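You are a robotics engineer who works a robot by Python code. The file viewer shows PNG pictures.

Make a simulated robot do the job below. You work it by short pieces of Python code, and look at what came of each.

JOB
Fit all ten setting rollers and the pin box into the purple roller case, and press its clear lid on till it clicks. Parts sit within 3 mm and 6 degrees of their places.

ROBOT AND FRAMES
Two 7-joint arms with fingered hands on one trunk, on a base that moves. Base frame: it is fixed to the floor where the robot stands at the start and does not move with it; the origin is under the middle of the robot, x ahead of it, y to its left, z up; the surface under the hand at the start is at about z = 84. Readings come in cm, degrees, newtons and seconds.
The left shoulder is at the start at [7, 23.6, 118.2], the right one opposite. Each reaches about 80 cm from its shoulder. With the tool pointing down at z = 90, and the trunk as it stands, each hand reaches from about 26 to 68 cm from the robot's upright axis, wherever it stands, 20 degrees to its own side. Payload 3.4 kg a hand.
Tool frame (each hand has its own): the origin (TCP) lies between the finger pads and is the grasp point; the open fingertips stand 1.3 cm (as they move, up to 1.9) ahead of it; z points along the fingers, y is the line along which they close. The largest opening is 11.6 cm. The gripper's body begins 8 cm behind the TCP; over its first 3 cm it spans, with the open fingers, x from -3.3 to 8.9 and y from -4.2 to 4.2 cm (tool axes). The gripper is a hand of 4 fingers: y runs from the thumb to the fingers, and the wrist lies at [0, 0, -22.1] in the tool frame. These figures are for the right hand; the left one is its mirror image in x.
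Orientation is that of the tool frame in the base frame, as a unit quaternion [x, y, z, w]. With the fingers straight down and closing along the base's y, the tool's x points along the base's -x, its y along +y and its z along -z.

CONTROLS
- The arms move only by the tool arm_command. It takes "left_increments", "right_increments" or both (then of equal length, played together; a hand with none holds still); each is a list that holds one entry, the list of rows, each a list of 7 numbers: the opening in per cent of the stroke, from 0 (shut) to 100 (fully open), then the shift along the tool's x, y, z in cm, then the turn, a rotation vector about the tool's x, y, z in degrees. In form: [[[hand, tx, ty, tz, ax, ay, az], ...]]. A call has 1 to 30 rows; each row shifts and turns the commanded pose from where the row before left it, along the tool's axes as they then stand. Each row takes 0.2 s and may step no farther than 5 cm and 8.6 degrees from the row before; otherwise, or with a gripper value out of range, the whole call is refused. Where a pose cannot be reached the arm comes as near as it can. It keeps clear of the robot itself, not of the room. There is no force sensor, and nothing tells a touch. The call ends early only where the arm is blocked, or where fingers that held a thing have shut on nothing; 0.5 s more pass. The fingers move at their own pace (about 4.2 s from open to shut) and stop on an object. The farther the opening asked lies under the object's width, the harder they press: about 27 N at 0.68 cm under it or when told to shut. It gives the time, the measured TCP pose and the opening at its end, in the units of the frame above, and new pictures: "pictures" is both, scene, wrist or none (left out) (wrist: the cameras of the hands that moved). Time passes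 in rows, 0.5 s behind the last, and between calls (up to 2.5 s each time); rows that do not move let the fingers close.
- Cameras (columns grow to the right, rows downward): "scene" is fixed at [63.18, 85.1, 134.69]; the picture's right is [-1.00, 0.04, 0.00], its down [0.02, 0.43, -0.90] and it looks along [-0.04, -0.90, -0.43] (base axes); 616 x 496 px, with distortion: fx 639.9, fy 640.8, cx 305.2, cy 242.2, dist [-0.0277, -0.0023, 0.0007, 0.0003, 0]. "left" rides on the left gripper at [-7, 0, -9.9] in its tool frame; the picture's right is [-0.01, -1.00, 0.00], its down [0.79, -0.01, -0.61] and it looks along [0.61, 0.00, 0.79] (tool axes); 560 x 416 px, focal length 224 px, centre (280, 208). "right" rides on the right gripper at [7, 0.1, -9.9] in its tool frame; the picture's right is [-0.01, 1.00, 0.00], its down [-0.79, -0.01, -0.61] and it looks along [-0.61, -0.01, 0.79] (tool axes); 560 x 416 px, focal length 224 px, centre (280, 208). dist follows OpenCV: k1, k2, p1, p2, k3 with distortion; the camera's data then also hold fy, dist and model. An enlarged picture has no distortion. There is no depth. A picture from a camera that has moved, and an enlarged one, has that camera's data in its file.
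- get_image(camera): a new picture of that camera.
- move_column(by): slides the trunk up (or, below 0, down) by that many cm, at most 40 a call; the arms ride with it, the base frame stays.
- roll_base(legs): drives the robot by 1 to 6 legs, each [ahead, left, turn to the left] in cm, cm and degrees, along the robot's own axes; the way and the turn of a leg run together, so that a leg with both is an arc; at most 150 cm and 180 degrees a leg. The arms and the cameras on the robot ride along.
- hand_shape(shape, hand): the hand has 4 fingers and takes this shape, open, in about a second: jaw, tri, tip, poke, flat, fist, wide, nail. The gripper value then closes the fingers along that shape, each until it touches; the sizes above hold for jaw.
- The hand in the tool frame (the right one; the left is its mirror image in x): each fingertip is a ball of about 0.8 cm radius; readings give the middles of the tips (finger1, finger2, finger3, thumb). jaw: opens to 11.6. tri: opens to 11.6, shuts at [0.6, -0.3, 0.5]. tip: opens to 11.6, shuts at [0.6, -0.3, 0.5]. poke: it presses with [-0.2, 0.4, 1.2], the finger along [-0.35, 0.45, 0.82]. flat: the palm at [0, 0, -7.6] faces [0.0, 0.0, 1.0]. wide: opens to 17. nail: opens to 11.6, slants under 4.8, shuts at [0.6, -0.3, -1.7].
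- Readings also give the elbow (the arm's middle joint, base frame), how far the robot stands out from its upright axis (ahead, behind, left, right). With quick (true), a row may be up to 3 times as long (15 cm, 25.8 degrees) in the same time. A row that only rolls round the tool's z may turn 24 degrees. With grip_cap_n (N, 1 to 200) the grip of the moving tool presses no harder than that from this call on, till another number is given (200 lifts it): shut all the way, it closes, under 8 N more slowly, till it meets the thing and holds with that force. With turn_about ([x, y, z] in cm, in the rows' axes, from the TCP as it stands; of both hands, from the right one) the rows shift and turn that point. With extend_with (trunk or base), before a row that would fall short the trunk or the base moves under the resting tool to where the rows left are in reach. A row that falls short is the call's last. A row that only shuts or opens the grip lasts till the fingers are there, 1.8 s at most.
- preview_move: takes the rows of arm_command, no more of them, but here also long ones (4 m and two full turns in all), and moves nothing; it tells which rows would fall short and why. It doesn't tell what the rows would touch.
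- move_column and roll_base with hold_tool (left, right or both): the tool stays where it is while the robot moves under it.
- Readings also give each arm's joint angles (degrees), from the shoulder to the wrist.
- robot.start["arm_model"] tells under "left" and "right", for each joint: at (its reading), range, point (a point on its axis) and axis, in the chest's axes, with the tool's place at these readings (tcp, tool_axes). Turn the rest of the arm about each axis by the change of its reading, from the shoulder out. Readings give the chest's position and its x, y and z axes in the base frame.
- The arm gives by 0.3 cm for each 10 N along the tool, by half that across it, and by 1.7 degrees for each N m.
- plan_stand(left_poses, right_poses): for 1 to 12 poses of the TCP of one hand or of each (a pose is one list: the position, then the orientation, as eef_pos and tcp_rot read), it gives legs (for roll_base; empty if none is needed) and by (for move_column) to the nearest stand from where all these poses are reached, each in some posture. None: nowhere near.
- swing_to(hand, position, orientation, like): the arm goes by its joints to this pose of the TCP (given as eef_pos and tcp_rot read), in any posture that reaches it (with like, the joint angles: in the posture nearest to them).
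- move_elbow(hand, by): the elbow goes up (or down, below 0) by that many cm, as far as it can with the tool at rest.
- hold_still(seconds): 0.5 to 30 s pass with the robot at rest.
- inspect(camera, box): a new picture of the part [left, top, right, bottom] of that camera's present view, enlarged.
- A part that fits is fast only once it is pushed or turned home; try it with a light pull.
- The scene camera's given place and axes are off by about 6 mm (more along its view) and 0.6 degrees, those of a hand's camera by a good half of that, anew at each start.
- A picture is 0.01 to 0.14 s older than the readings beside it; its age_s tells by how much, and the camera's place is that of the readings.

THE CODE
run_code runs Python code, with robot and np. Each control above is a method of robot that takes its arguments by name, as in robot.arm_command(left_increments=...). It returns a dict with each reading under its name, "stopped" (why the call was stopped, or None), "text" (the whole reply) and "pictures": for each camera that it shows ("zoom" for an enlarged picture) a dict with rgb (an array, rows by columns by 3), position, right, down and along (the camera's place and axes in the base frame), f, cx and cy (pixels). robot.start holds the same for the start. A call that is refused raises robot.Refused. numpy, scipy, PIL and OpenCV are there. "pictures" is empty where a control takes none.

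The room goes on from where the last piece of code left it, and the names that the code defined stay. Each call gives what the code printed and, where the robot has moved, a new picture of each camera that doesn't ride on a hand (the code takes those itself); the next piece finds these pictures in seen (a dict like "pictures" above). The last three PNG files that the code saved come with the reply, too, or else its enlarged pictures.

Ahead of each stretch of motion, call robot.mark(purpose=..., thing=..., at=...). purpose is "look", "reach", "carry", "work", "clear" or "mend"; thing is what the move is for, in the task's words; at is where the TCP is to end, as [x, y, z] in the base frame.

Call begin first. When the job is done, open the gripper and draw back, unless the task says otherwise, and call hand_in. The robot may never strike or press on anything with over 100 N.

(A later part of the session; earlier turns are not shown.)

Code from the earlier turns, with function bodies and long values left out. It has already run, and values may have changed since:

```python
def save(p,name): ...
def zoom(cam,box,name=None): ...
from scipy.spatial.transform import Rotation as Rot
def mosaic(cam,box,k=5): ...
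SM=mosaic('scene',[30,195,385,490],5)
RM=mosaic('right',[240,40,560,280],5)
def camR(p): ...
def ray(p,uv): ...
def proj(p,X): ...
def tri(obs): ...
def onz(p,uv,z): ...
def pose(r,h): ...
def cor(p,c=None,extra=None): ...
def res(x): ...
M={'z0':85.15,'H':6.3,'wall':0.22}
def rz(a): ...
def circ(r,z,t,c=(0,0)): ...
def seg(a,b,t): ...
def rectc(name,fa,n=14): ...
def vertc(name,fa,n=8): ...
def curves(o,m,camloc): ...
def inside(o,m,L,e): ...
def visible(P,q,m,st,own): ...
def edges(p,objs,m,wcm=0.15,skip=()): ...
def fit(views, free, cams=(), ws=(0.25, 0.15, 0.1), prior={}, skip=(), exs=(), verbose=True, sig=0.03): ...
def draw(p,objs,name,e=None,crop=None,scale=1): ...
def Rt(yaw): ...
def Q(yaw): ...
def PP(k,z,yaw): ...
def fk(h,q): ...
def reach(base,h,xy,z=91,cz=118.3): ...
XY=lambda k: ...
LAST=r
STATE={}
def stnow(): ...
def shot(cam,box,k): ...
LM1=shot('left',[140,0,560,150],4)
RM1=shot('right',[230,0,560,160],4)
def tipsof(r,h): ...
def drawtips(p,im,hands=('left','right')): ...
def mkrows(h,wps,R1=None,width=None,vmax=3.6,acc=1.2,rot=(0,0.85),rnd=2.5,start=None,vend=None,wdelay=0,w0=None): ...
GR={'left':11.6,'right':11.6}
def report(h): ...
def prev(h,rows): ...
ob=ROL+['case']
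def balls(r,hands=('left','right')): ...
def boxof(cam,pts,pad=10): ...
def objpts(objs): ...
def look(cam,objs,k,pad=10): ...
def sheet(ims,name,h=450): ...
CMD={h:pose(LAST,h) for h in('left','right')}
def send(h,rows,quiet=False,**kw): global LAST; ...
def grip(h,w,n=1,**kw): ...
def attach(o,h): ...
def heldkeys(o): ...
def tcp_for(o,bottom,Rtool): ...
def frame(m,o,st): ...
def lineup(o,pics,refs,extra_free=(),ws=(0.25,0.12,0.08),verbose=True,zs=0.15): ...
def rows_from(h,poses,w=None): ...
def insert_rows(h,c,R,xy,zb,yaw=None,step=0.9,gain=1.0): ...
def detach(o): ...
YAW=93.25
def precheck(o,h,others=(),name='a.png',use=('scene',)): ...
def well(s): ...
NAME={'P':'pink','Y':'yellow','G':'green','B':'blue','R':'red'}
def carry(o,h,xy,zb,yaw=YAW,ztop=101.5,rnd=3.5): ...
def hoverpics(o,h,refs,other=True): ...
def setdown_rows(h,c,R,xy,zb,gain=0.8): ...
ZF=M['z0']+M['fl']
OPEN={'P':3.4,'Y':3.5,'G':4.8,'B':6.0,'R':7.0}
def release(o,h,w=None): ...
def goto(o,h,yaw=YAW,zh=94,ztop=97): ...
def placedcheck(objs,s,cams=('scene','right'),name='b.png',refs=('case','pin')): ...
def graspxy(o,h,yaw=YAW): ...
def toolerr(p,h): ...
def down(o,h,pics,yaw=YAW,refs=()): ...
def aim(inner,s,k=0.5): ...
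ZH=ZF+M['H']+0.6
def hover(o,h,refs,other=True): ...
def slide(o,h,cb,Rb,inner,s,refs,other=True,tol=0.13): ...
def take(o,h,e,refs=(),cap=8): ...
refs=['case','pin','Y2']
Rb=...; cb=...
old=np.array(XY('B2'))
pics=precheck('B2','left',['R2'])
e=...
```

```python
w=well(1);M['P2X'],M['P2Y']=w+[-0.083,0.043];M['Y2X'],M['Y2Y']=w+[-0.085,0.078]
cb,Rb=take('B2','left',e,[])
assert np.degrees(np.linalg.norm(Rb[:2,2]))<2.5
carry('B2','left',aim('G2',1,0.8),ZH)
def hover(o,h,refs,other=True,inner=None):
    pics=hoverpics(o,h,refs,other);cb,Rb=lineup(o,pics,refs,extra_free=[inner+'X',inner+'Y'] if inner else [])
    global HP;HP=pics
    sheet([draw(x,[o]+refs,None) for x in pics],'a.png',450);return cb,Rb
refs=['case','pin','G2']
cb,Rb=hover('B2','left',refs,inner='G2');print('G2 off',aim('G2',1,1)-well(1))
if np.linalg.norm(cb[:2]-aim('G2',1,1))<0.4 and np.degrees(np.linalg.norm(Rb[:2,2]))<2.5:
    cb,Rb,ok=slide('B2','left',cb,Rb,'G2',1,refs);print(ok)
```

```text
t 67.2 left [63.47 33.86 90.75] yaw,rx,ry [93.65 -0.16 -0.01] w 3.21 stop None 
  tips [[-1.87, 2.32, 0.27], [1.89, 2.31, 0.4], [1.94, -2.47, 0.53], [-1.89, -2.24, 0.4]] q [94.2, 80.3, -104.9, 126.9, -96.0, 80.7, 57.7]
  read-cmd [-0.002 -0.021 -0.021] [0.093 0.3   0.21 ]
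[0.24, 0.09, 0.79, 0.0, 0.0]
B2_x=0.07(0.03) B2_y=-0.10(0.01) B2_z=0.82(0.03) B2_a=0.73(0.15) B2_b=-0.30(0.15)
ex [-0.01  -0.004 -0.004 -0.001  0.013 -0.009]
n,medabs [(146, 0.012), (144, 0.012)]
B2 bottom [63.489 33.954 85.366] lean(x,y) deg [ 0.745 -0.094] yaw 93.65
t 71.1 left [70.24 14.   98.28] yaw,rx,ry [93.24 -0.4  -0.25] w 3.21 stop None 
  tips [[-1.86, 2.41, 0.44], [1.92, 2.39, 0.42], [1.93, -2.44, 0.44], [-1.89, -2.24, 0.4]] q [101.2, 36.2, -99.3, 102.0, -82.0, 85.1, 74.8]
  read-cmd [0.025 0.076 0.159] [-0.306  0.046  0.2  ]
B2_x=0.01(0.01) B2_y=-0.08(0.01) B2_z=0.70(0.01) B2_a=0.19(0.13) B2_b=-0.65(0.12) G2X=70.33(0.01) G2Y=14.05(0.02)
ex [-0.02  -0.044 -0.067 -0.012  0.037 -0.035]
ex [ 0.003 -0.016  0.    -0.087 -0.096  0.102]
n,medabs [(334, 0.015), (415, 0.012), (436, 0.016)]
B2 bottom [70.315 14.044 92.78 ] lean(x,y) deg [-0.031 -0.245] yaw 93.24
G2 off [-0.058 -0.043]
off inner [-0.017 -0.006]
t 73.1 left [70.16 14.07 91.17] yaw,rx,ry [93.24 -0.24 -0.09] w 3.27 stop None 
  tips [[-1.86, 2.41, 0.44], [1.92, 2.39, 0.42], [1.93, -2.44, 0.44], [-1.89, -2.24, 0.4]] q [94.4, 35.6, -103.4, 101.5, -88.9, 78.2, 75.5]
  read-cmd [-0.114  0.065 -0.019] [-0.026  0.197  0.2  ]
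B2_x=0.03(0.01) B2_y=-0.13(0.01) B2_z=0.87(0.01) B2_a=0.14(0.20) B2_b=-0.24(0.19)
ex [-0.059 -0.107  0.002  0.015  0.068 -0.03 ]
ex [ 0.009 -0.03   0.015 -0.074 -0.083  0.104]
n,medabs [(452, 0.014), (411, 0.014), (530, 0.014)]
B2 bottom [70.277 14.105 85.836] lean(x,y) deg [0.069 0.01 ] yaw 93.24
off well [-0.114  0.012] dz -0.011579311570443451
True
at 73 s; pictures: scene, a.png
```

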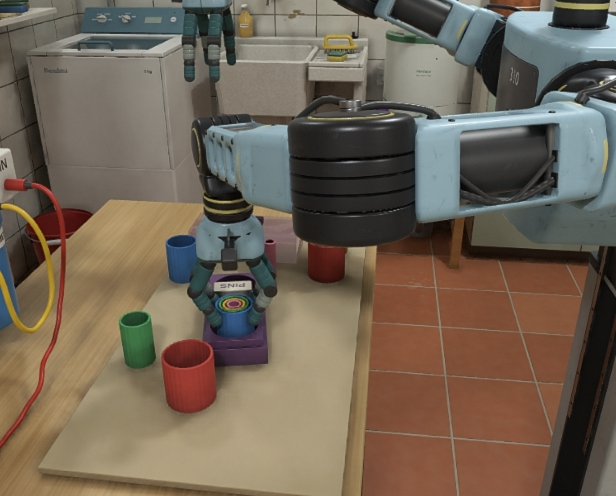

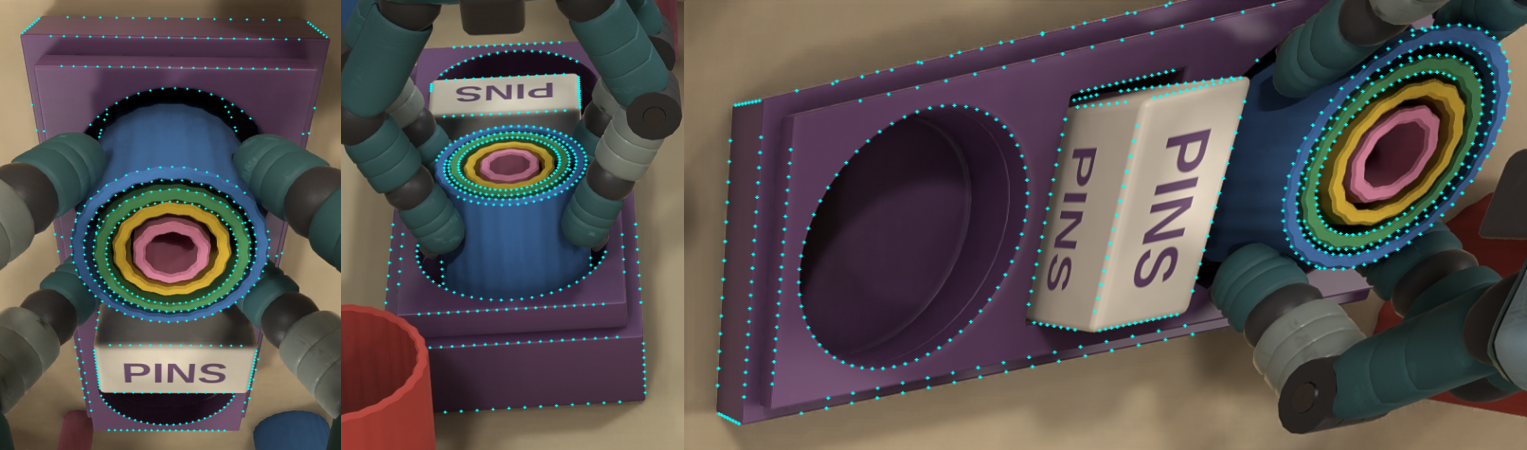

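```python
release('B2','left',5.7)
goto('R2','left',ztop=96)
old=np.array(XY('R2'))
pics=precheck('R2','left',['G1','case'])
if np.linalg.norm(old-XY('R2'))<0.06:
    e,a=down('R2','left',pics,refs=[])
    cb,Rb=take('R2','left',e,[])
    assert np.degrees(np.linalg.norm(Rb[:2,2]))<2.5
    carry('R2','left',aim('B2',1,0.6),ZH)
    refs=['case','pin','B2']
    cb,Rb=hover('R2','left',refs,inner='B2');print('B2 off',aim('B2',1,1)-well(1),'R2 off',cb[:2]-well(1))
```

```text
width 5.66
t 76.5 left [75.11 24.45 94.28] yaw,rx,ry [93.16  0.24  0.25] w 6.76 stop None 
  tips [[-1.89, 4.18, 0.5], [1.9, 4.18, 0.43], [1.97, -4.18, 0.48], [-1.96, -4.18, 0.39]] q [98.1, 48.3, -103.1, 96.7, -85.5, 82.7, 57.6]
  read-cmd [-0.025  0.249  0.027] [-0.109  0.276  0.196]
R2x=75.07(0.01) R2y=24.24(0.01)
ex [ 0.084 -0.107 -0.04   0.013 -0.109  0.015]
n,medabs [(403, 0.014), (432, 0.013)]
moved [-0.014  0.013]
t 77.9 left [74.99 24.17 90.67] yaw,rx,ry [93.24  0.41 -0.07] w 6.76 stop None 
  tips [[-1.89, 4.18, 0.5], [1.9, 4.18, 0.43], [1.97, -4.18, 0.48], [-1.96, -4.18, 0.39]] q [94.3, 47.8, -104.6, 96.6, -88.9, 78.5, 58.4]
  read-cmd [-0.015  0.066 -0.002] [0.298 0.206 0.187]

ex [-0.093 -0.019  0.055 -0.043  0.109 -0.08 ]
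n,medabs [(185, 0.01)]
in tool [-0.083 -0.204  0.53 ]
t 79.4 left [75.   24.18 90.66] yaw,rx,ry [93.24  0.41 -0.07] w 4.23 stop None 
  tips [[-1.86, 2.99, 0.59], [1.9, 3.08, 0.44], [1.91, -2.99, 0.36], [-1.91, -2.77, 0.4]] q [94.3, 47.8, -104.6, 96.6, -88.9, 78.4, 58.4]
  read-cmd [-0.005  0.076 -0.012] [0.298 0.206 0.187]
[0.06, -0.07, 0.88, 0.0, 0.0]
R2_x=-0.02(0.03) R2_y=0.05(0.01) R2_z=0.88(0.02) R2_a=0.14(0.14) R2_b=0.46(0.14)
ex [-0.071 -0.045  0.041 -0.067  0.081 -0.064]
n,medabs [(154, 0.014), (146, 0.012)]
R2 bottom [74.942 24.147 85.334] lean(x,y) deg [0.042 0.058] yaw 93.24
t 82.0 left [70.45 14.21 98.08] yaw,rx,ry [93.24 -0.16 -0.17] w 4.23 stop None 
  tips [[-1.86, 2.99, 0.59], [1.9, 3.08, 0.44], [1.91, -2.99, 0.36], [-1.91, -2.77, 0.4]] q [101.2, 36.5, -99.3, 101.8, -82.1, 85.3, 74.4]
  read-cmd [0.115 0.062 0.059] [0.141 0.04  0.178]
R2_x=0.03(0.01) R2_y=0.02(0.01) R2_z=1.00(0.01) R2_a=0.11(0.12) R2_b=0.28(0.11) B2X=70.27(0.01) B2Y=14.09(0.02)
ex [ 0.059  0.021 -0.02   0.044 -0.04   0.06 ]
ex [ 0.004 -0.015  0.001 -0.089 -0.11   0.13 ]
n,medabs [(313, 0.014), (401, 0.013), (439, 0.013)]
R2 bottom [70.43  14.195 92.878] lean(x,y) deg [-0.07  0.44] yaw 93.24
B2 off [-0.118 -0.   ] R2 off [0.039 0.101]
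at 82 s; pictures: scene, a.png
```

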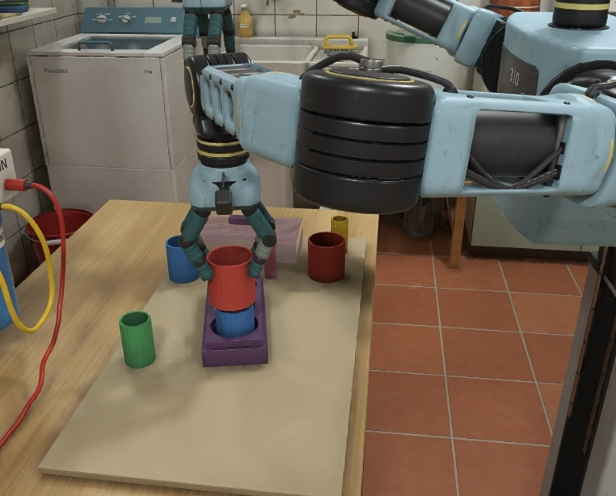

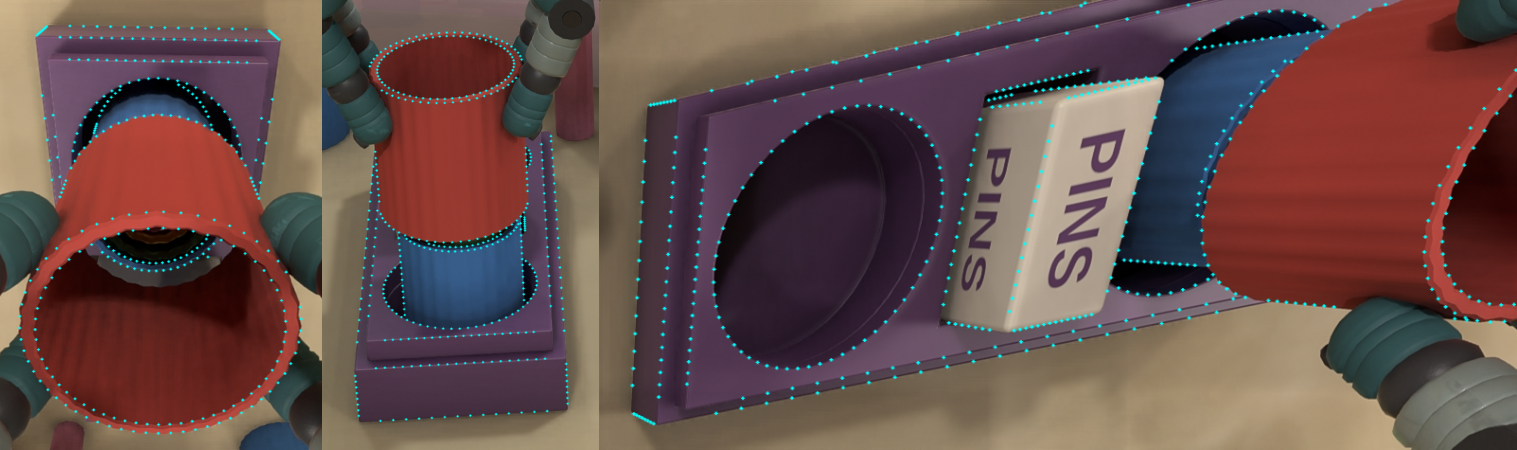

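```python
def objrows(h,cb,Rb,pts,gain):
    p,Rq=pose(LAST,h);dR=Rot.from_rotvec(np.cross(Rb[:,2],[0,0,1])*gain);off=dR.apply(p-cb)
    return rows_from(h,[(np.array(x)+off,dR*Rq) for x in pts])
def slide_red(o,h,cb,Rb,inner,s,refs,other=True):
    pin_=aim(inner,s,1);entry=aim(inner,s,0.75);zt=ZF+M['H'];zw=M['z0']+M['ch'];w=aim(inner,s,0.1)
    if cb[2]>zt+0.35 and (np.linalg.norm(cb[:2]-pin_)>0.08 or np.degrees(np.linalg.norm(Rb[:2,2]))>0.7):
        send(h,objrows(h,cb,Rb,[[*(entry+cb[:2])/2,(cb[2]+zt+0.17)/2],[*entry,zt+0.17]],0.85))
        cb,Rb=hover(o,h,refs,other)
    if cb[2]>zt-0.5:
        print('off inner',cb[:2]-pin_)
        if np.linalg.norm(cb[:2]-pin_)>0.14: return cb,Rb,False
        send(h,objrows(h,cb,Rb,[[*(entry+(w-entry)*np.clip((zt-z)/2,0,1)),z] for z in [zt+0.02,zt-0.4,zt-1.3,zt-2.3,zw+0.25]],0.5))
        cb,Rb=hover(o,h,refs,other)
    print('off well',cb[:2]-well(s))
    if np.linalg.norm(cb[:2]-well(s))>0.15: return cb,Rb,False
    send(h,objrows(h,cb,Rb,[[*w,z] for z in [zw+0.05,zw-0.4,zw-1.4,ZF+0.5,ZF]],0.5))
    cb,Rb=hover(o,h,refs,other);print('off well',cb[:2]-well(s),'dz',cb[2]-ZF)
    return cb,Rb,True
cb,Rb,ok=slide_red('R2','left',cb,Rb,'B2',1,refs);print(ok)
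```

```text
t 82.9 left [70.18 14.05 97.34] yaw,rx,ry [93.08 -0.16 -0.17] w 4.23 stop None 
  tips [[-1.86, 2.99, 0.59], [1.9, 3.08, 0.44], [1.91, -2.99, 0.36], [-1.91, -2.77, 0.4]] q [100.4, 36.4, -99.8, 102.2, -82.9, 84.4, 74.9]
  read-cmd [-0.033  0.039 -0.022] [-0.233 -0.019  0.016]
R2_x=0.04(0.01) R2_y=-0.08(0.01) R2_z=0.93(0.01) R2_a=0.15(0.12) R2_b=0.34(0.11)
ex [-0.004 -0.058 -0.035 -0.07   0.02  -0.01 ]
ex [ 0.009 -0.017  0.005 -0.087 -0.101  0.124]
n,medabs [(326, 0.015), (353, 0.011), (429, 0.013)]
R2 bottom [70.258 14.04  92.068] lean(x,y) deg [-0.04   0.502] yaw 93.08
off inner [-0.015 -0.053]
t 84.3 left [70.44 14.13 94.4 ] yaw,rx,ry [93.08  0.49 -0.15] w 4.23 stop None 
  tips [[-1.86, 2.99, 0.59], [1.9, 3.08, 0.44], [1.91, -2.99, 0.36], [-1.91, -2.77, 0.4]] q [97.6, 35.7, -101.6, 101.6, -85.8, 81.9, 75.1]
  read-cmd [0.105 0.077 0.001] [ 0.164 -0.022  0.017]
R2_x=0.05(0.01) R2_y=0.05(0.01) R2_z=0.89(0.01) R2_a=0.24(0.12) R2_b=0.30(0.12)
ex [-0.093 -0.095  0.076 -0.08   0.144 -0.067]
ex [ 0.01  -0.021  0.009 -0.082 -0.084  0.094]
n,medabs [(374, 0.015), (297, 0.012), (454, 0.012)]
R2 bottom [70.381 14.185 89.087] lean(x,y) deg [ 0.07  -0.177] yaw 93.08
off well [-0.01   0.092]
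t 85.6 left [70.25 14.08 91.21] yaw,rx,ry [93.08  0.41 -0.07] w 4.23 stop None 
  tips [[-1.86, 2.99, 0.59], [1.9, 3.08, 0.44], [1.91, -2.99, 0.36], [-1.91, -2.77, 0.4]] q [94.5, 34.9, -103.4, 100.9, -88.8, 78.8, 75.6]
  read-cmd [-0.079  0.119  0.051] [0.169 0.092 0.017]
R2_x=-0.10(0.01) R2_y=-0.05(0.01) R2_z=0.94(0.01) R2_a=0.14(0.21) R2_b=0.39(0.15)
ex [-0.035  0.034  0.014  0.162  0.05   0.013]
ex [ 0.008 -0.021  0.003 -0.074 -0.087  0.12 ]
n,medabs [(440, 0.011), (401, 0.011), (532, 0.012)]
R2 bottom [70.303 13.975 85.95 ] lean(x,y) deg [ 0.053 -0.007] yaw 93.08
off well [-0.088 -0.119] dz 0.10224261979281835
True
at 86 s; pictures: scene, a.png
```

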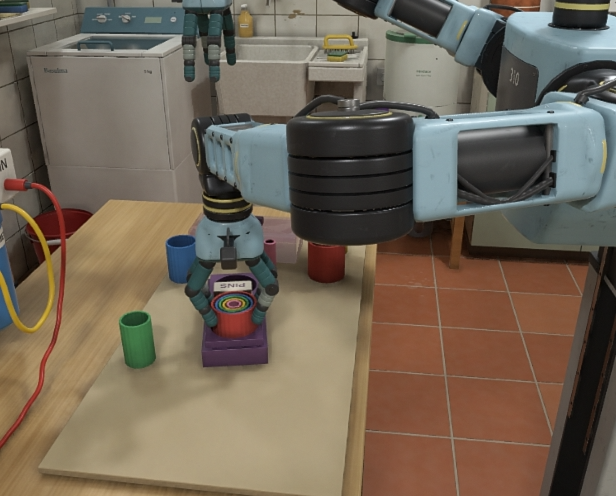

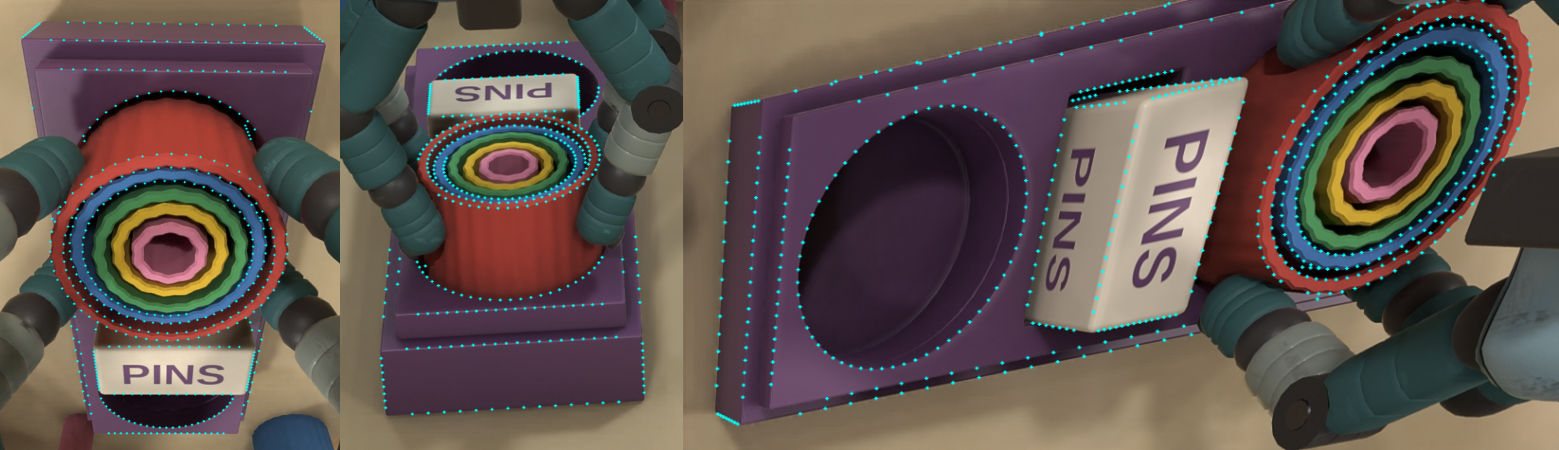

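```python
send('left',objrows('left',cb,Rb,[[cb[0]+0.04,cb[1]+0.05,ZF]],0),quiet=True)
release('R2','left',6.4)
fit([(SM,['lid']),(RM,['lid']),(RM1,['lid']),(LM1,['lid'])],'lx ly lyaw la lb lh'.split())
def Rtt(yaw,tilt=0): return Rt(yaw)@Rot.from_euler('y',tilt,degrees=True).as_matrix()
Rp=Rtt(80.3,12);print('near pair rel. far pair',Rp@[3.8,0,0])
gP=np.array([*XY('P1'),90.25])-Rp@[-1.9,0,0.45];print(gP)
pl=pose(LAST,'left')[0]
rl=mkrows('left',[[pl[0],pl[1],97],[83.2,17,100]],Rt(50),4.4,rot=(0.2,1),rnd=3,acc=0.9,wdelay=4)
rr=mkrows('right',[gP+[0,0,8],gP+[0,0,3.2]],Rp,3.4,rot=(0,0.9),acc=0.9)
print(len(rl),len(rr))
def pad(a,b):
    n=max(len(a),len(b));return [x+[[x[-1][0],0,0,0,0,0,0]]*(n-len(x)) for x in(a,b)]
rl,rr=pad(rl,rr)
print(robot.preview_move(left_increments=[rl],right_increments=[rr])['text'])
a=look('left',['R2'],5,10)
fit([(a,['R2','B2','G2','Y2','P2','pin','case'])],[o+k for o in ['R2','G2','Y2','P2'] for k in 'XY'],exs=[a],ws=(0.1,0.07,0.05),verbose=False)
for o in ['R2','B2','G2','Y2','P2']:print(o,aim(o,1,1)-well(1))
sheet([draw(a,['R2','B2','G2','Y2','P2'],None)],'a.png',500)
```

```text
width 6.4
lx=70.14(0.01) ly=-15.04(0.01) lyaw=-9.87(0.06) la=9.26(0.01) lb=4.05(0.01) lh=4.83(0.02)
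n,medabs [(118, 0.023), (139, 0.012), (55, 0.011), (42, 0.016)]
near pair rel. far pair [-0.626 -3.664  0.79 ]
[65.691 -6.978 91.085]
11 16
every row is in reach
left fingertips at the last pose, as now bent (base frame): [[81.5, 21.0, 99.4], [79.1, 18.1, 99.4], [85.2, 12.9, 99.4], [87.6, 15.9, 99.4]]
right fingertips at the last pose, as now bent (base frame): [[58.7, -7.8, 94.3], [59.3, -4.1, 93.5], [72.3, -6.3, 93.5], [71.7, -10.0, 94.3]]
R2 [ 0.002 -0.032]
B2 [-0.118 -0.   ]
G2 [-0.073 -0.043]
Y2 [-0.091  0.089]
P2 [-0.095  0.052]
at 87 s; pictures: scene, a.png
```

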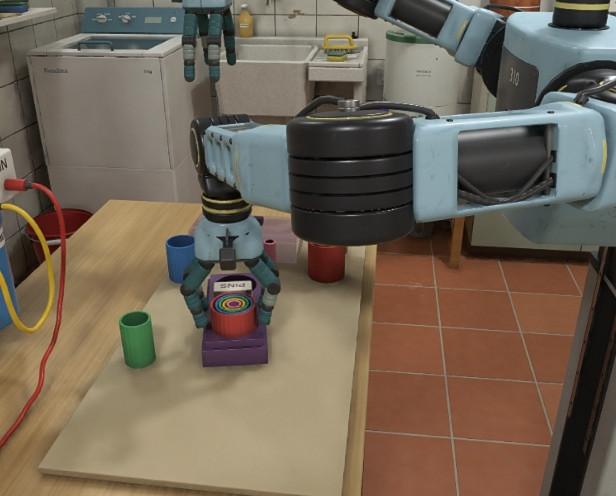

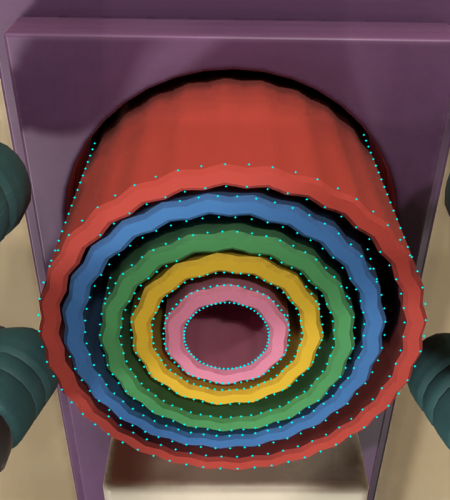

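```python
def send2(rl,rr,**kw):
    global LAST
    LAST=robot.arm_command(left_increments=[rl],right_increments=[rr],**kw)
    for h,rows in(('left',rl),('right',rr)):
        GR[h]=rows[-1][0]*0.116;p,R=CMD[h]
        for r in rows: p=p+R.apply(r[1:4]);R=R*Rot.from_rotvec(r[4:],degrees=True)
        CMD[h]=(p,R);report(h)
    if LAST['stopped']:print(LAST['text']);raise RuntimeError('stopped')
robot.mark(purpose='reach',thing='pink setting roller',at=list(gP))
send2(rl,rr)
a=shot('right',[0,0,560,330],3);b=look('left',['case','P1','G1','R2'],4,10);c=shot('scene',[100,200,360,380],4)
obs=['P1','R1','B1','case','G1','R2']
fit([(a,obs),(b,obs),(c,obs)],[],exs=[a,b],ws=(0.35,0.2,0.1))
sheet([drawtips(x,draw(x,obs+['lid'],None),['right']) for x in(a,)],'a.png',600)
sheet([drawtips(x,draw(x,obs,None),['right']) for x in(b,c)],'b.png',500)
```

```text
t 91.6 left [83.35 17.03 99.79] yaw,rx,ry [50.31 -0.26  0.01] w 4.37 stop None 
  tips [[-1.88, 2.82, 0.52], [1.88, 3.06, 0.34], [1.81, -2.87, 0.49], [-1.83, -3.03, 0.43]] q [98.3, 23.9, -97.0, 62.3, -81.6, 90.1, 5.0]
t 91.6 right [65.62 -6.99 94.41] yaw,rx,ry [ 80.24 -11.81   2.08] w 3.42 stop None 
  tips [[1.89, 2.48, 0.59], [-2.02, 2.54, 0.51], [-1.92, -2.56, 0.46], [1.92, -2.49, 0.47]] q [96.5, 26.9, -100.7, 101.0, -88.7, 92.8, 76.1]

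ex [-0.032 -0.006  0.084  0.041  0.065  0.18 ]
ex [ 0.078 -0.023 -0.001 -0.069 -0.103  0.002]
n,medabs [(460, 0.013), (493, 0.013), (1065, 0.012)]
at 92 s; pictures: scene, a.png, b.png
```

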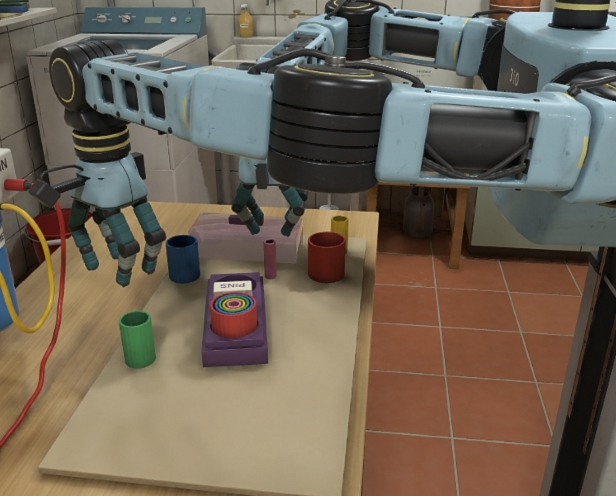

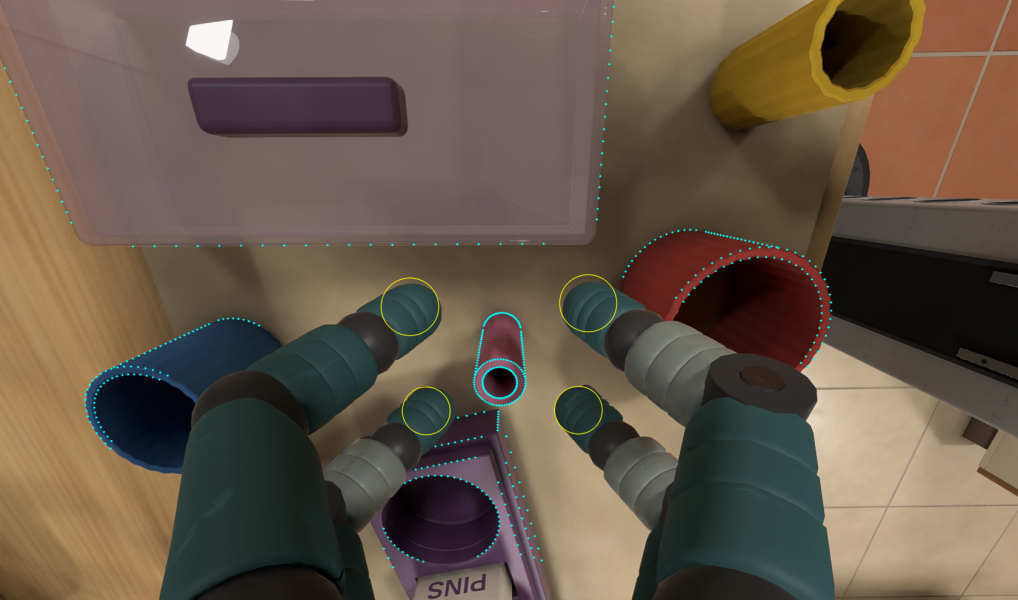

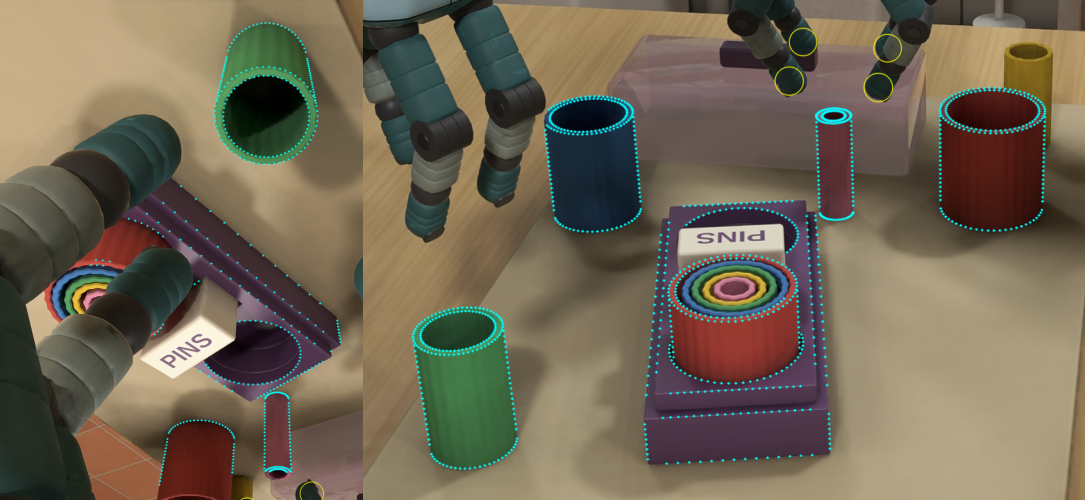

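```python
RM2=a
fit([(RM,ob),(RM1,ob),(RM2,obs+['Y1'])],[],cams=('right',),exs=[RM,RM1,RM2],ws=(0.15,0.1))
te=toolerr(RM2,'right');print(te)
g=gP-te
send('right',mkrows('right',[g+[0,0,2.4],g],Rp,3.4,rnd=0.8,acc=0.8))
a=look('right',['P1','R1','case'],3,30);c=look('scene',['P1','R1'],5,30)
fit([(a,['P1','R1','case'])],[],exs=[a],ws=(0.3,0.15,0.1))
p,R=pose(LAST,'right');e=R.inv().apply(np.array([*XY('P1'),90.25])-p-toolerr(a,'right'));print('in tool',e)
sheet([drawtips(x,draw(x,['P1','lid'],None),['right']) for x in(a,c)],'a.png',500)
```

```text
right [ 0.162 -0.08  -0.202  0.465  0.077  0.053] [0.019 0.022 0.02  0.052 0.048 0.047]
ex [ 0.013  0.012 -0.02   0.004  0.002  0.001]
ex [ 0.002 -0.027 -0.024 -0.015  0.067 -0.14 ]
ex [-0.018 -0.009  0.048  0.029  0.053  0.13 ]
n,medabs [(1403, 0.011), (1123, 0.012), (598, 0.013)]
[-0.039 -0.001  0.05 ]
t 92.9 right [65.63 -6.88 90.97] yaw,rx,ry [ 80.23 -11.72   2.15] w 3.42 stop None 
  tips [[1.89, 2.48, 0.59], [-2.02, 2.54, 0.51], [-1.92, -2.56, 0.46], [1.92, -2.49, 0.47]] q [93.3, 26.2, -102.9, 99.8, -91.9, 89.7, 76.2]
  read-cmd [-0.163  0.096  0.089] [0.137 0.183 0.283]

ex [ 0.059 -0.094  0.003 -0.128 -0.045  0.02 ]
n,medabs [(341, 0.012)]
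in tool [-1.893  0.003  0.33 ]
at 93 s; pictures: scene, a.png
```

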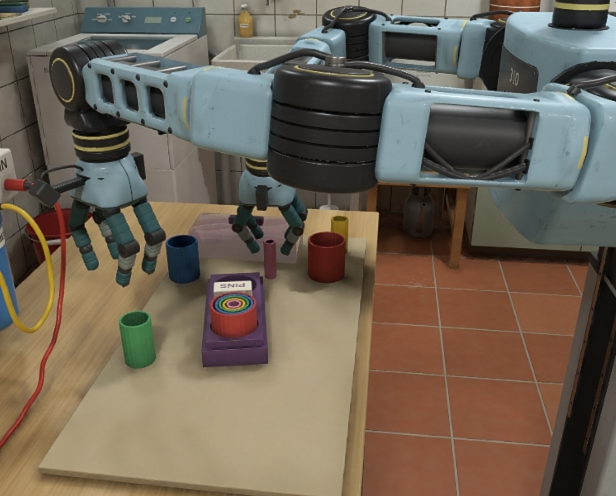

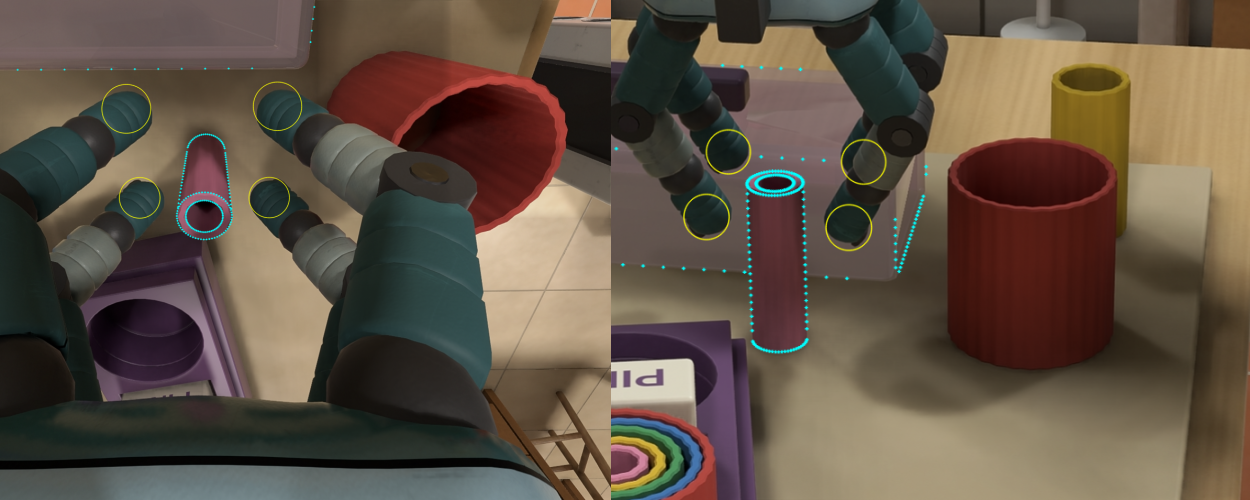

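```python
def attach(o,h):
    c,R=frame(M,o,stnow());p,Rq=pose(LAST,h);Ru=Rq.as_matrix()@np.diag([-1,1,-1.]);hh={'pin':M['ph'],'lid':M['lh']}.get(o,M['H'])
    t=Ru.T@(c+R[:,2]*hh-p);Rr=Ru.T@R;v=np.cross([0,0,1],Rr[:,2]);n=np.linalg.norm(v);v=v/max(n,1e-9)*np.degrees(np.arcsin(n))
    M.update({o+'_x':t[0],o+'_y':t[1],o+'_z':t[2],o+'_a':v[0],o+'_b':v[1],o+'_c':np.degrees(np.arctan2(Rr[1,0],Rr[0,0])) if o in('pin','lid') else 0.});STATE[o]=h
def carry(o,h,xy,zb,yaw=YAW,ztop=101.5,rnd=3.5,tilt=0):
    Rg=Rtt(yaw,tilt);tgt=tcp_for(o,[xy[0],xy[1],zb],Rg);p0=pose(LAST,h)[0]
    robot.mark(purpose='carry',thing=NAME[o[0]]+' setting roller',at=[tgt[0],tgt[1],tgt[2]-zb+ZF])
    rows=mkrows(h,[[p0[0],p0[1],ztop],[tgt[0],tgt[1],ztop],tgt],Rg,rot=(0.15,0.85),rnd=rnd,acc=0.8,vmax=3.4)
    t=prev(h,rows)
    if not t.startswith('every row'): print(t);raise RuntimeError
    send(h,rows)
cb,Rb=take('P1','right',e,['R1'])
assert np.degrees(np.linalg.norm(Rb[:2,2]))<2.5
carry('P1','right',well(-1),ZF+0.7,yaw=85,ztop=98.5,tilt=12)
cb,Rb=hover('P1','right',['case','pin']);print(well(-1))
```

```text
t 94.4 right [65.62 -6.89 91.01] yaw,rx,ry [ 80.17 -11.72   1.99] w 1.31 stop None 
  tips [[1.8, 1.38, 0.49], [-1.9, 1.6, 0.5], [-1.91, -1.58, 0.51], [1.84, -1.4, 0.46]] q [93.3, 26.2, -102.9, 99.8, -91.9, 89.7, 76.2]
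  read-cmd [-0.173  0.086  0.129] [0.131 0.013 0.227]
[1.55, -0.09, 0.87, 0.02, -11.89]
P1_x=1.55(0.01) P1_y=0.02(0.01) P1_z=0.87(0.01) P1_a=-0.58(0.14) P1_b=-12.32(0.19)
ex [ 0.043 -0.091 -0.01  -0.116 -0.056  0.056]
n,medabs [(291, 0.011), (332, 0.013)]
P1 bottom [65.95  -5.181 85.34 ] lean(x,y) deg [-0.657 -0.322] yaw 80.44
t 97.1 right [70.87  2.06 92.15] yaw,rx,ry [ 84.75 -12.3    1.06] w 1.36 stop None 
  tips [[1.8, 1.38, 0.49], [-1.84, 1.55, 0.48], [-1.91, -1.49, 0.48], [1.84, -1.4, 0.46]] q [92.2, 4.5, -100.5, 74.2, -89.9, 91.9, 67.6]
  read-cmd [-0.131  0.191  0.078] [-0.22  -0.021  0.099]
P1_x=1.52(0.01) P1_y=-0.06(0.01) P1_z=0.89(0.01) P1_a=-0.33(0.16) P1_b=-12.21(0.18)
ex [-0.018  0.106  0.002  0.192  0.029  0.015]
ex [ 0.04  -0.024 -0.016 -0.027 -0.105  0.096]
n,medabs [(294, 0.015), (396, 0.013), (317, 0.013)]
P1 bottom [71.117  3.703 86.497] lean(x,y) deg [-0.381  0.169] yaw 84.91
[70.982  3.692]
at 97 s; pictures: scene, a.png
```

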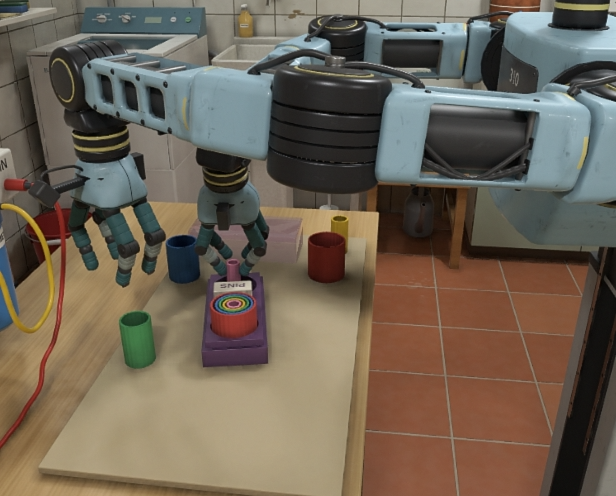

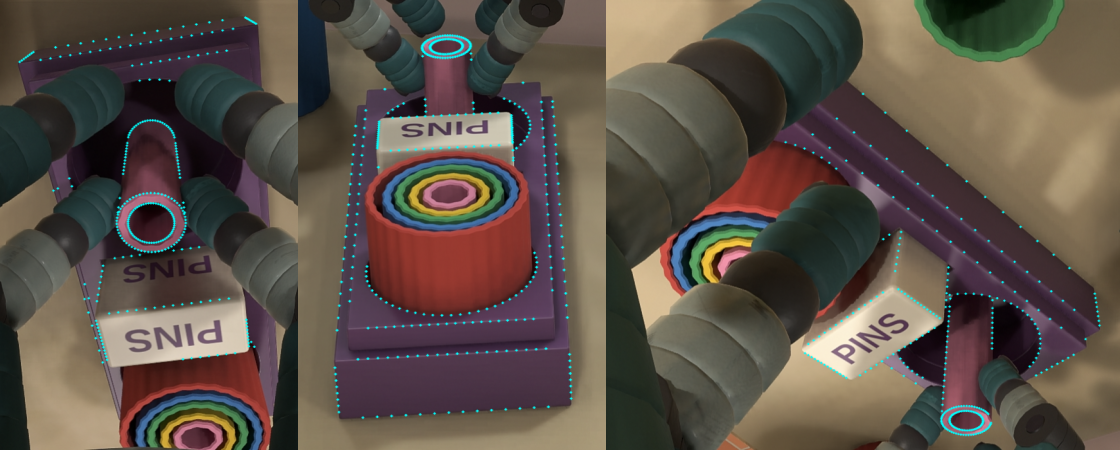

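```python
send('right',setdown_rows('right',cb,Rb,well(-1),ZF,gain=0.5))
cb,Rb=hover('P1','right',['case','pin']);print('off',cb[:2]-well(-1),cb[2]-ZF)
if np.linalg.norm(cb[:2]-well(-1))<0.12 and abs(cb[2]-ZF)<0.09:
    release('P1','right',4.0)
    goto('Y1','right',ztop=97.5)
    pics=precheck('Y1','right',['R1'],name='b.png')
    _=placedcheck(['P1'],-1,cams=('scene','left'),name='c.png')
```

```text
t 98.2 right [70.73  1.93 91.66] yaw,rx,ry [ 84.75 -12.3    1.06] w 1.35 stop None 
  tips [[1.8, 1.38, 0.49], [-1.84, 1.55, 0.48], [-1.91, -1.49, 0.48], [1.84, -1.4, 0.46]] q [91.6, 4.7, -100.9, 74.6, -90.3, 91.3, 68.0]
  read-cmd [-0.155  0.077  0.239] [-0.304 -0.212  0.099]
P1_x=1.55(0.01) P1_y=0.00(0.01) P1_z=0.92(0.01) P1_a=-0.49(0.18) P1_b=-12.41(0.20)
ex [ 0.009  0.041 -0.024  0.041 -0.003 -0.021]
ex [ 0.035 -0.021 -0.008 -0.031 -0.105  0.096]
n,medabs [(289, 0.018), (326, 0.016), (249, 0.015)]
P1 bottom [70.938  3.637 86.028] lean(x,y) deg [-0.556 -0.01 ] yaw 84.93
off [-0.044 -0.055] 0.18039810637199594
at 98 s; pictures: scene, a.png
```

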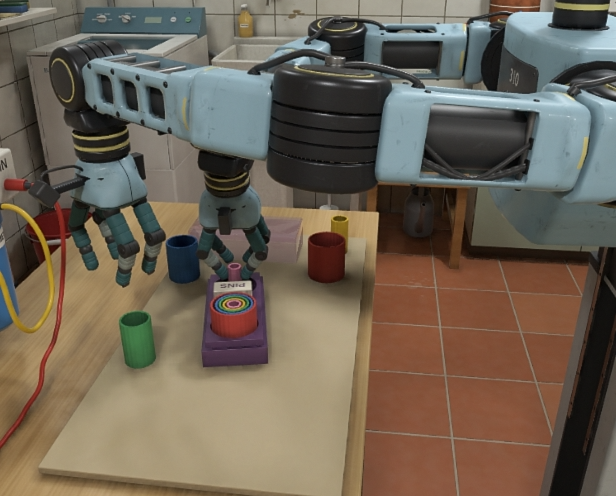

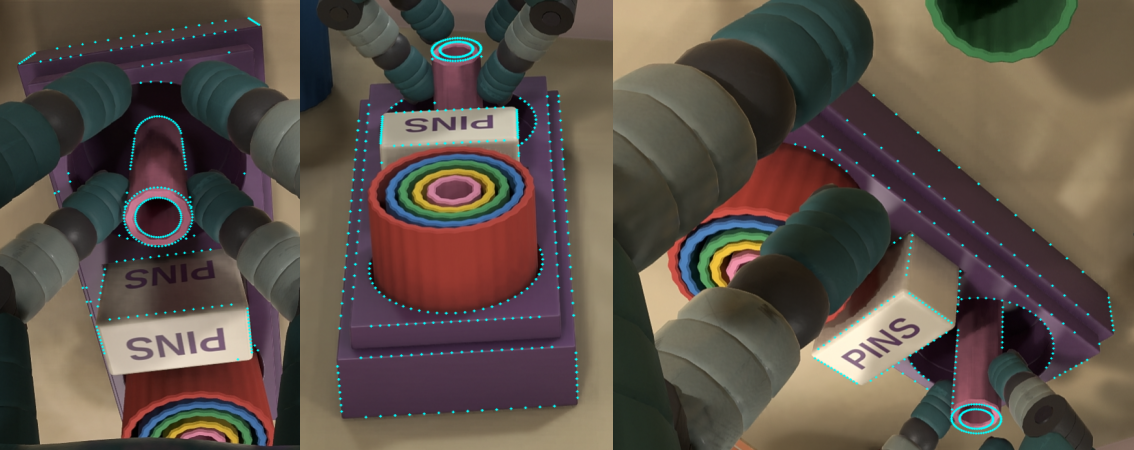

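```python
send('right',objrows('right',cb,Rb,[[*well(-1),ZF-0.02]],0.3))
cb,Rb=hover('P1','right',['case','pin']);print('off',cb[:2]-well(-1),cb[2]-ZF)
if np.linalg.norm(cb[:2]-well(-1))<0.13 and abs(cb[2]-ZF)<0.1:
    release('P1','right',4.0)
    goto('Y1','right',ztop=97.5)
    pics=precheck('Y1','right',['R1'],name='a.png')
    _=placedcheck(['P1'],-1,cams=('scene','left'),name='c.png')
```

```text
t 99.0 right [70.85  2.08 91.45] yaw,rx,ry [ 84.71 -12.2    1.46] w 1.31 stop None 
  tips [[1.8, 1.38, 0.49], [-1.84, 1.55, 0.48], [-1.91, -1.49, 0.48], [1.84, -1.4, 0.46]] q [91.4, 4.4, -100.9, 73.8, -90.1, 91.4, 67.5]
  read-cmd [-0.094  0.17   0.229] [-0.203  0.02   0.055]
P1_x=1.50(0.01) P1_y=0.09(0.01) P1_z=0.94(0.01) P1_a=-0.34(0.18) P1_b=-11.99(0.19)
ex [ 0.081 -0.004 -0.047 -0.036 -0.107 -0.082]
ex [ 0.037 -0.015 -0.002 -0.052 -0.112  0.068]
n,medabs [(277, 0.017), (389, 0.014), (308, 0.012)]
P1 bottom [70.907  3.713 85.854] lean(x,y) deg [0.025 0.29 ] yaw 84.87
off [-0.075  0.021] 0.006299902598726703
width 4.06
t 102.9 right [ 54.21 -15.75  93.93] yaw,rx,ry [93.16  0.25 -0.07] w 4.4 stop None 
  tips [[1.94, 3.06, 0.37], [-1.96, 2.86, 0.4], [-1.86, -3.02, 0.5], [1.9, -2.93, 0.37]] q [93.6, 66.9, -98.0, 136.4, -92.5, 85.5, 59.5]
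  read-cmd [-0.133 -0.051  0.226] [0.051 0.124 0.111]
Y1x=54.18(0.01) Y1y=-13.76(0.01)
ex [ 0.057 -0.012 -0.02  -0.052 -0.095 -0.042]
n,medabs [(309, 0.011), (331, 0.011)]
moved [ 0.    -0.011]
P1 off well [-0.059  0.019]
at 103 s; pictures: scene, a.png, c.png
```

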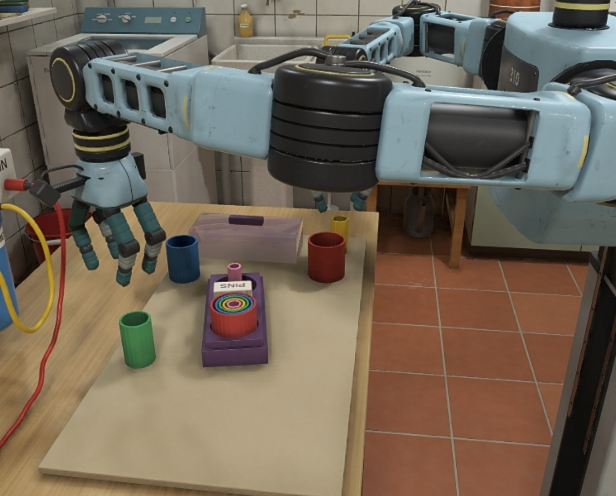

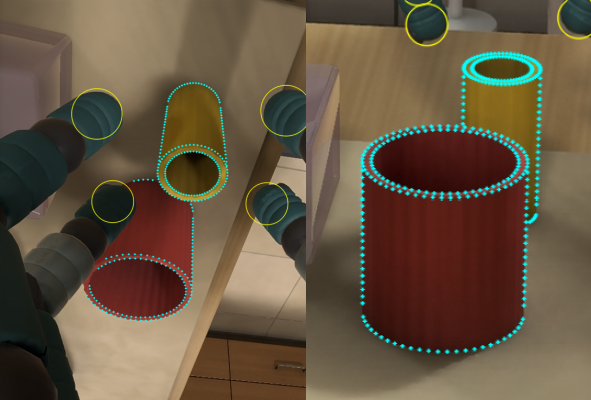

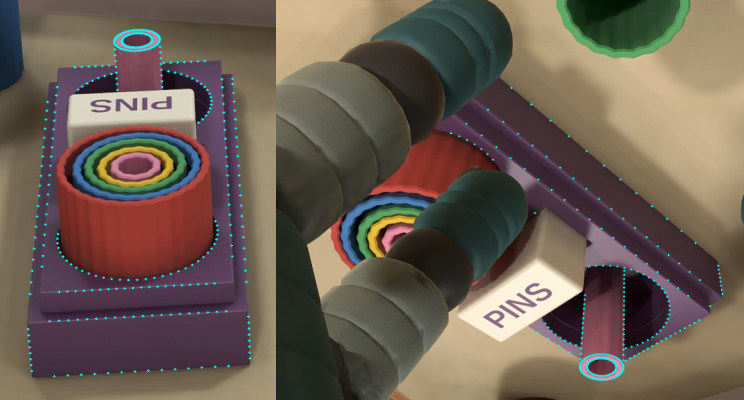

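```python
e,a=down('Y1','right',pics,refs=['R1'])
cb,Rb=take('Y1','right',e,['R1'])
assert np.degrees(np.linalg.norm(Rb[:2,2]))<2.5
carry('Y1','right',aim('P1',-1,0.8),ZH)
refs=['case','pin','P1']
cb,Rb=hover('Y1','right',refs);print('off',cb[:2]-aim('P1',-1,1))
```

```text
t 104.1 right [ 54.26 -15.62  90.59] yaw,rx,ry [93.16  0.25 -0.07] w 4.4 stop None 
  tips [[1.94, 3.06, 0.37], [-1.96, 2.86, 0.4], [-1.86, -3.02, 0.5], [1.9, -2.93, 0.37]] q [89.2, 65.9, -100.8, 135.4, -98.6, 82.0, 60.1]
  read-cmd [-0.091 -0.03   0.116] [0.297 0.049 0.024]

ex [ 0.067 -0.087 -0.056 -0.182 -0.082 -0.044]
n,medabs [(232, 0.011)]
in tool [-1.98   0.056  0.32 ]
t 109.3 right [ 54.26 -15.62  90.6 ] yaw,rx,ry [93.16  0.25 -0.07] w 2.22 stop None 
  tips [[1.82, 0.94, 0.04], [-1.91, 2.14, 0.57], [-1.93, -2.04, 0.47], [1.89, -1.22, 0.24]] q [89.2, 65.9, -100.8, 135.4, -98.6, 81.9, 60.1]
  read-cmd [-0.091 -0.03   0.126] [0.297 0.049 0.024]
[1.86, -0.03, 0.93, 0.09, 0.24]
Y1_x=1.71(0.02) Y1_y=0.02(0.02) Y1_z=0.98(0.01) Y1_a=1.35(0.41) Y1_b=-1.71(0.38)
ex [ 0.031 -0.045 -0.065 -0.168 -0.035 -0.092]
n,medabs [(126, 0.028), (266, 0.015)]
Y1 bottom [ 53.993 -13.714  85.388] lean(x,y) deg [ 1.371 -1.873] yaw 93.14
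t 114.0 right [71.27  2.09 97.93] yaw,rx,ry [93.24 -0.33  0.15] w 2.21 stop None 
  tips [[1.82, 0.94, 0.04], [-1.91, 2.14, 0.57], [-1.93, -2.04, 0.47], [1.89, -1.22, 0.24]] q [96.2, 14.0, -94.2, 81.9, -84.0, 88.3, 57.5]
  read-cmd [-0.033  0.205  0.264] [-0.032  0.202  0.014]
Y1_x=1.84(0.02) Y1_y=0.15(0.01) Y1_z=0.93(0.01) Y1_a=-2.36(0.18) Y1_b=-0.05(0.22)
ex [ 0.087  0.019  0.005  0.079 -0.095 -0.114]
ex [-0.017  0.04  -0.029  0.156 -0.029 -0.096]
n,medabs [(306, 0.013), (489, 0.015), (270, 0.015)]
Y1 bottom [71.258  3.905 92.652] lean(x,y) deg [-2.2    0.149] yaw 93.24
off [0.336 0.193]
at 117 s; pictures: scene, a.png
```

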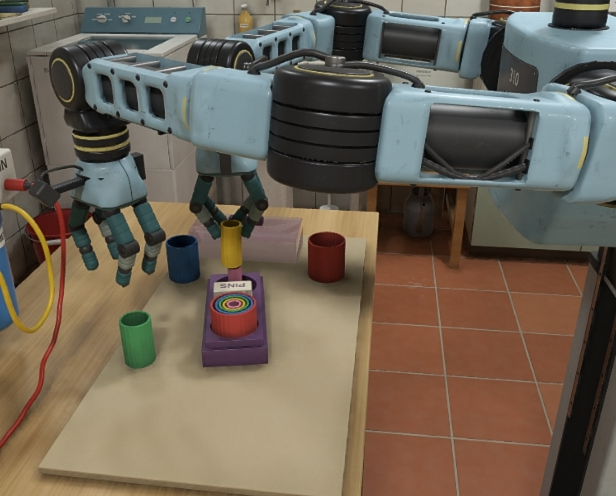

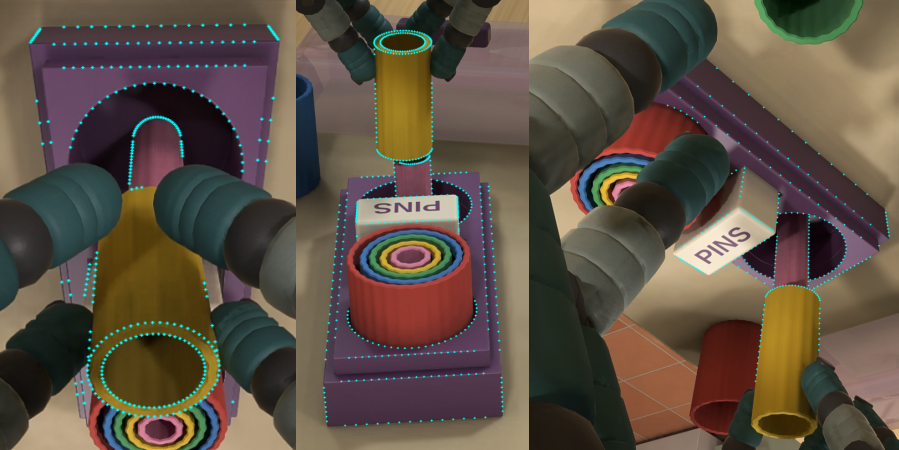

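```python
cb,Rb,ok=slide('Y1','right',cb,Rb,'P1',-1,refs);print(ok)
```

```text
t 120.0 right [70.94  1.76 97.41] yaw,rx,ry [93.24 -0.22  1.94] w 2.21 stop None 
  tips [[1.82, 0.94, 0.04], [-1.91, 2.14, 0.57], [-1.93, -2.04, 0.47], [1.89, -1.22, 0.24]] q [95.4, 14.0, -94.3, 80.7, -83.0, 89.0, 56.4]
  read-cmd [-0.21   0.082  0.185] [-0.047  0.118  0.009]
Y1_x=1.87(0.02) Y1_y=-0.02(0.01) Y1_z=1.00(0.01) Y1_a=-2.22(0.17) Y1_b=0.11(0.22)
ex [ 0.042 -0.023 -0.03  -0.042 -0.027 -0.029]
ex [-0.017  0.041 -0.028  0.151 -0.033 -0.103]
n,medabs [(298, 0.013), (469, 0.014), (268, 0.014)]
Y1 bottom [70.916  3.613 92.204] lean(x,y) deg [-0.281  0.202] yaw 93.24
off inner [-0.006 -0.098]
t 126.7 right [71.11  1.93 91.03] yaw,rx,ry [93.24 -0.05  1.78] w 2.24 stop None 
  tips [[1.82, 0.94, 0.04], [-1.91, 2.14, 0.57], [-1.93, -2.04, 0.47], [1.89, -1.22, 0.24]] q [89.5, 13.2, -98.1, 79.8, -87.6, 82.8, 56.3]
  read-cmd [-0.107  0.17   0.165] [ 0.019 -0.18   0.006]
Y1_x=2.08(0.01) Y1_y=-0.05(0.01) Y1_z=1.16(0.01) Y1_a=-5.62(0.35) Y1_b=-4.77(0.48)
ex [ 0.099  0.005 -0.048 -0.048 -0.109 -0.107]
ex [-0.011  0.042 -0.024  0.147 -0.012 -0.086]
n,medabs [(327, 0.018), (423, 0.016), (339, 0.016)]
Y1 bottom [71.466  4.557 86.02 ] lean(x,y) deg [-3.555 -5.019] yaw 93.33
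off well [0.484 0.865] dz 0.17213088487748962
True
at 129 s; pictures: scene, a.png
```

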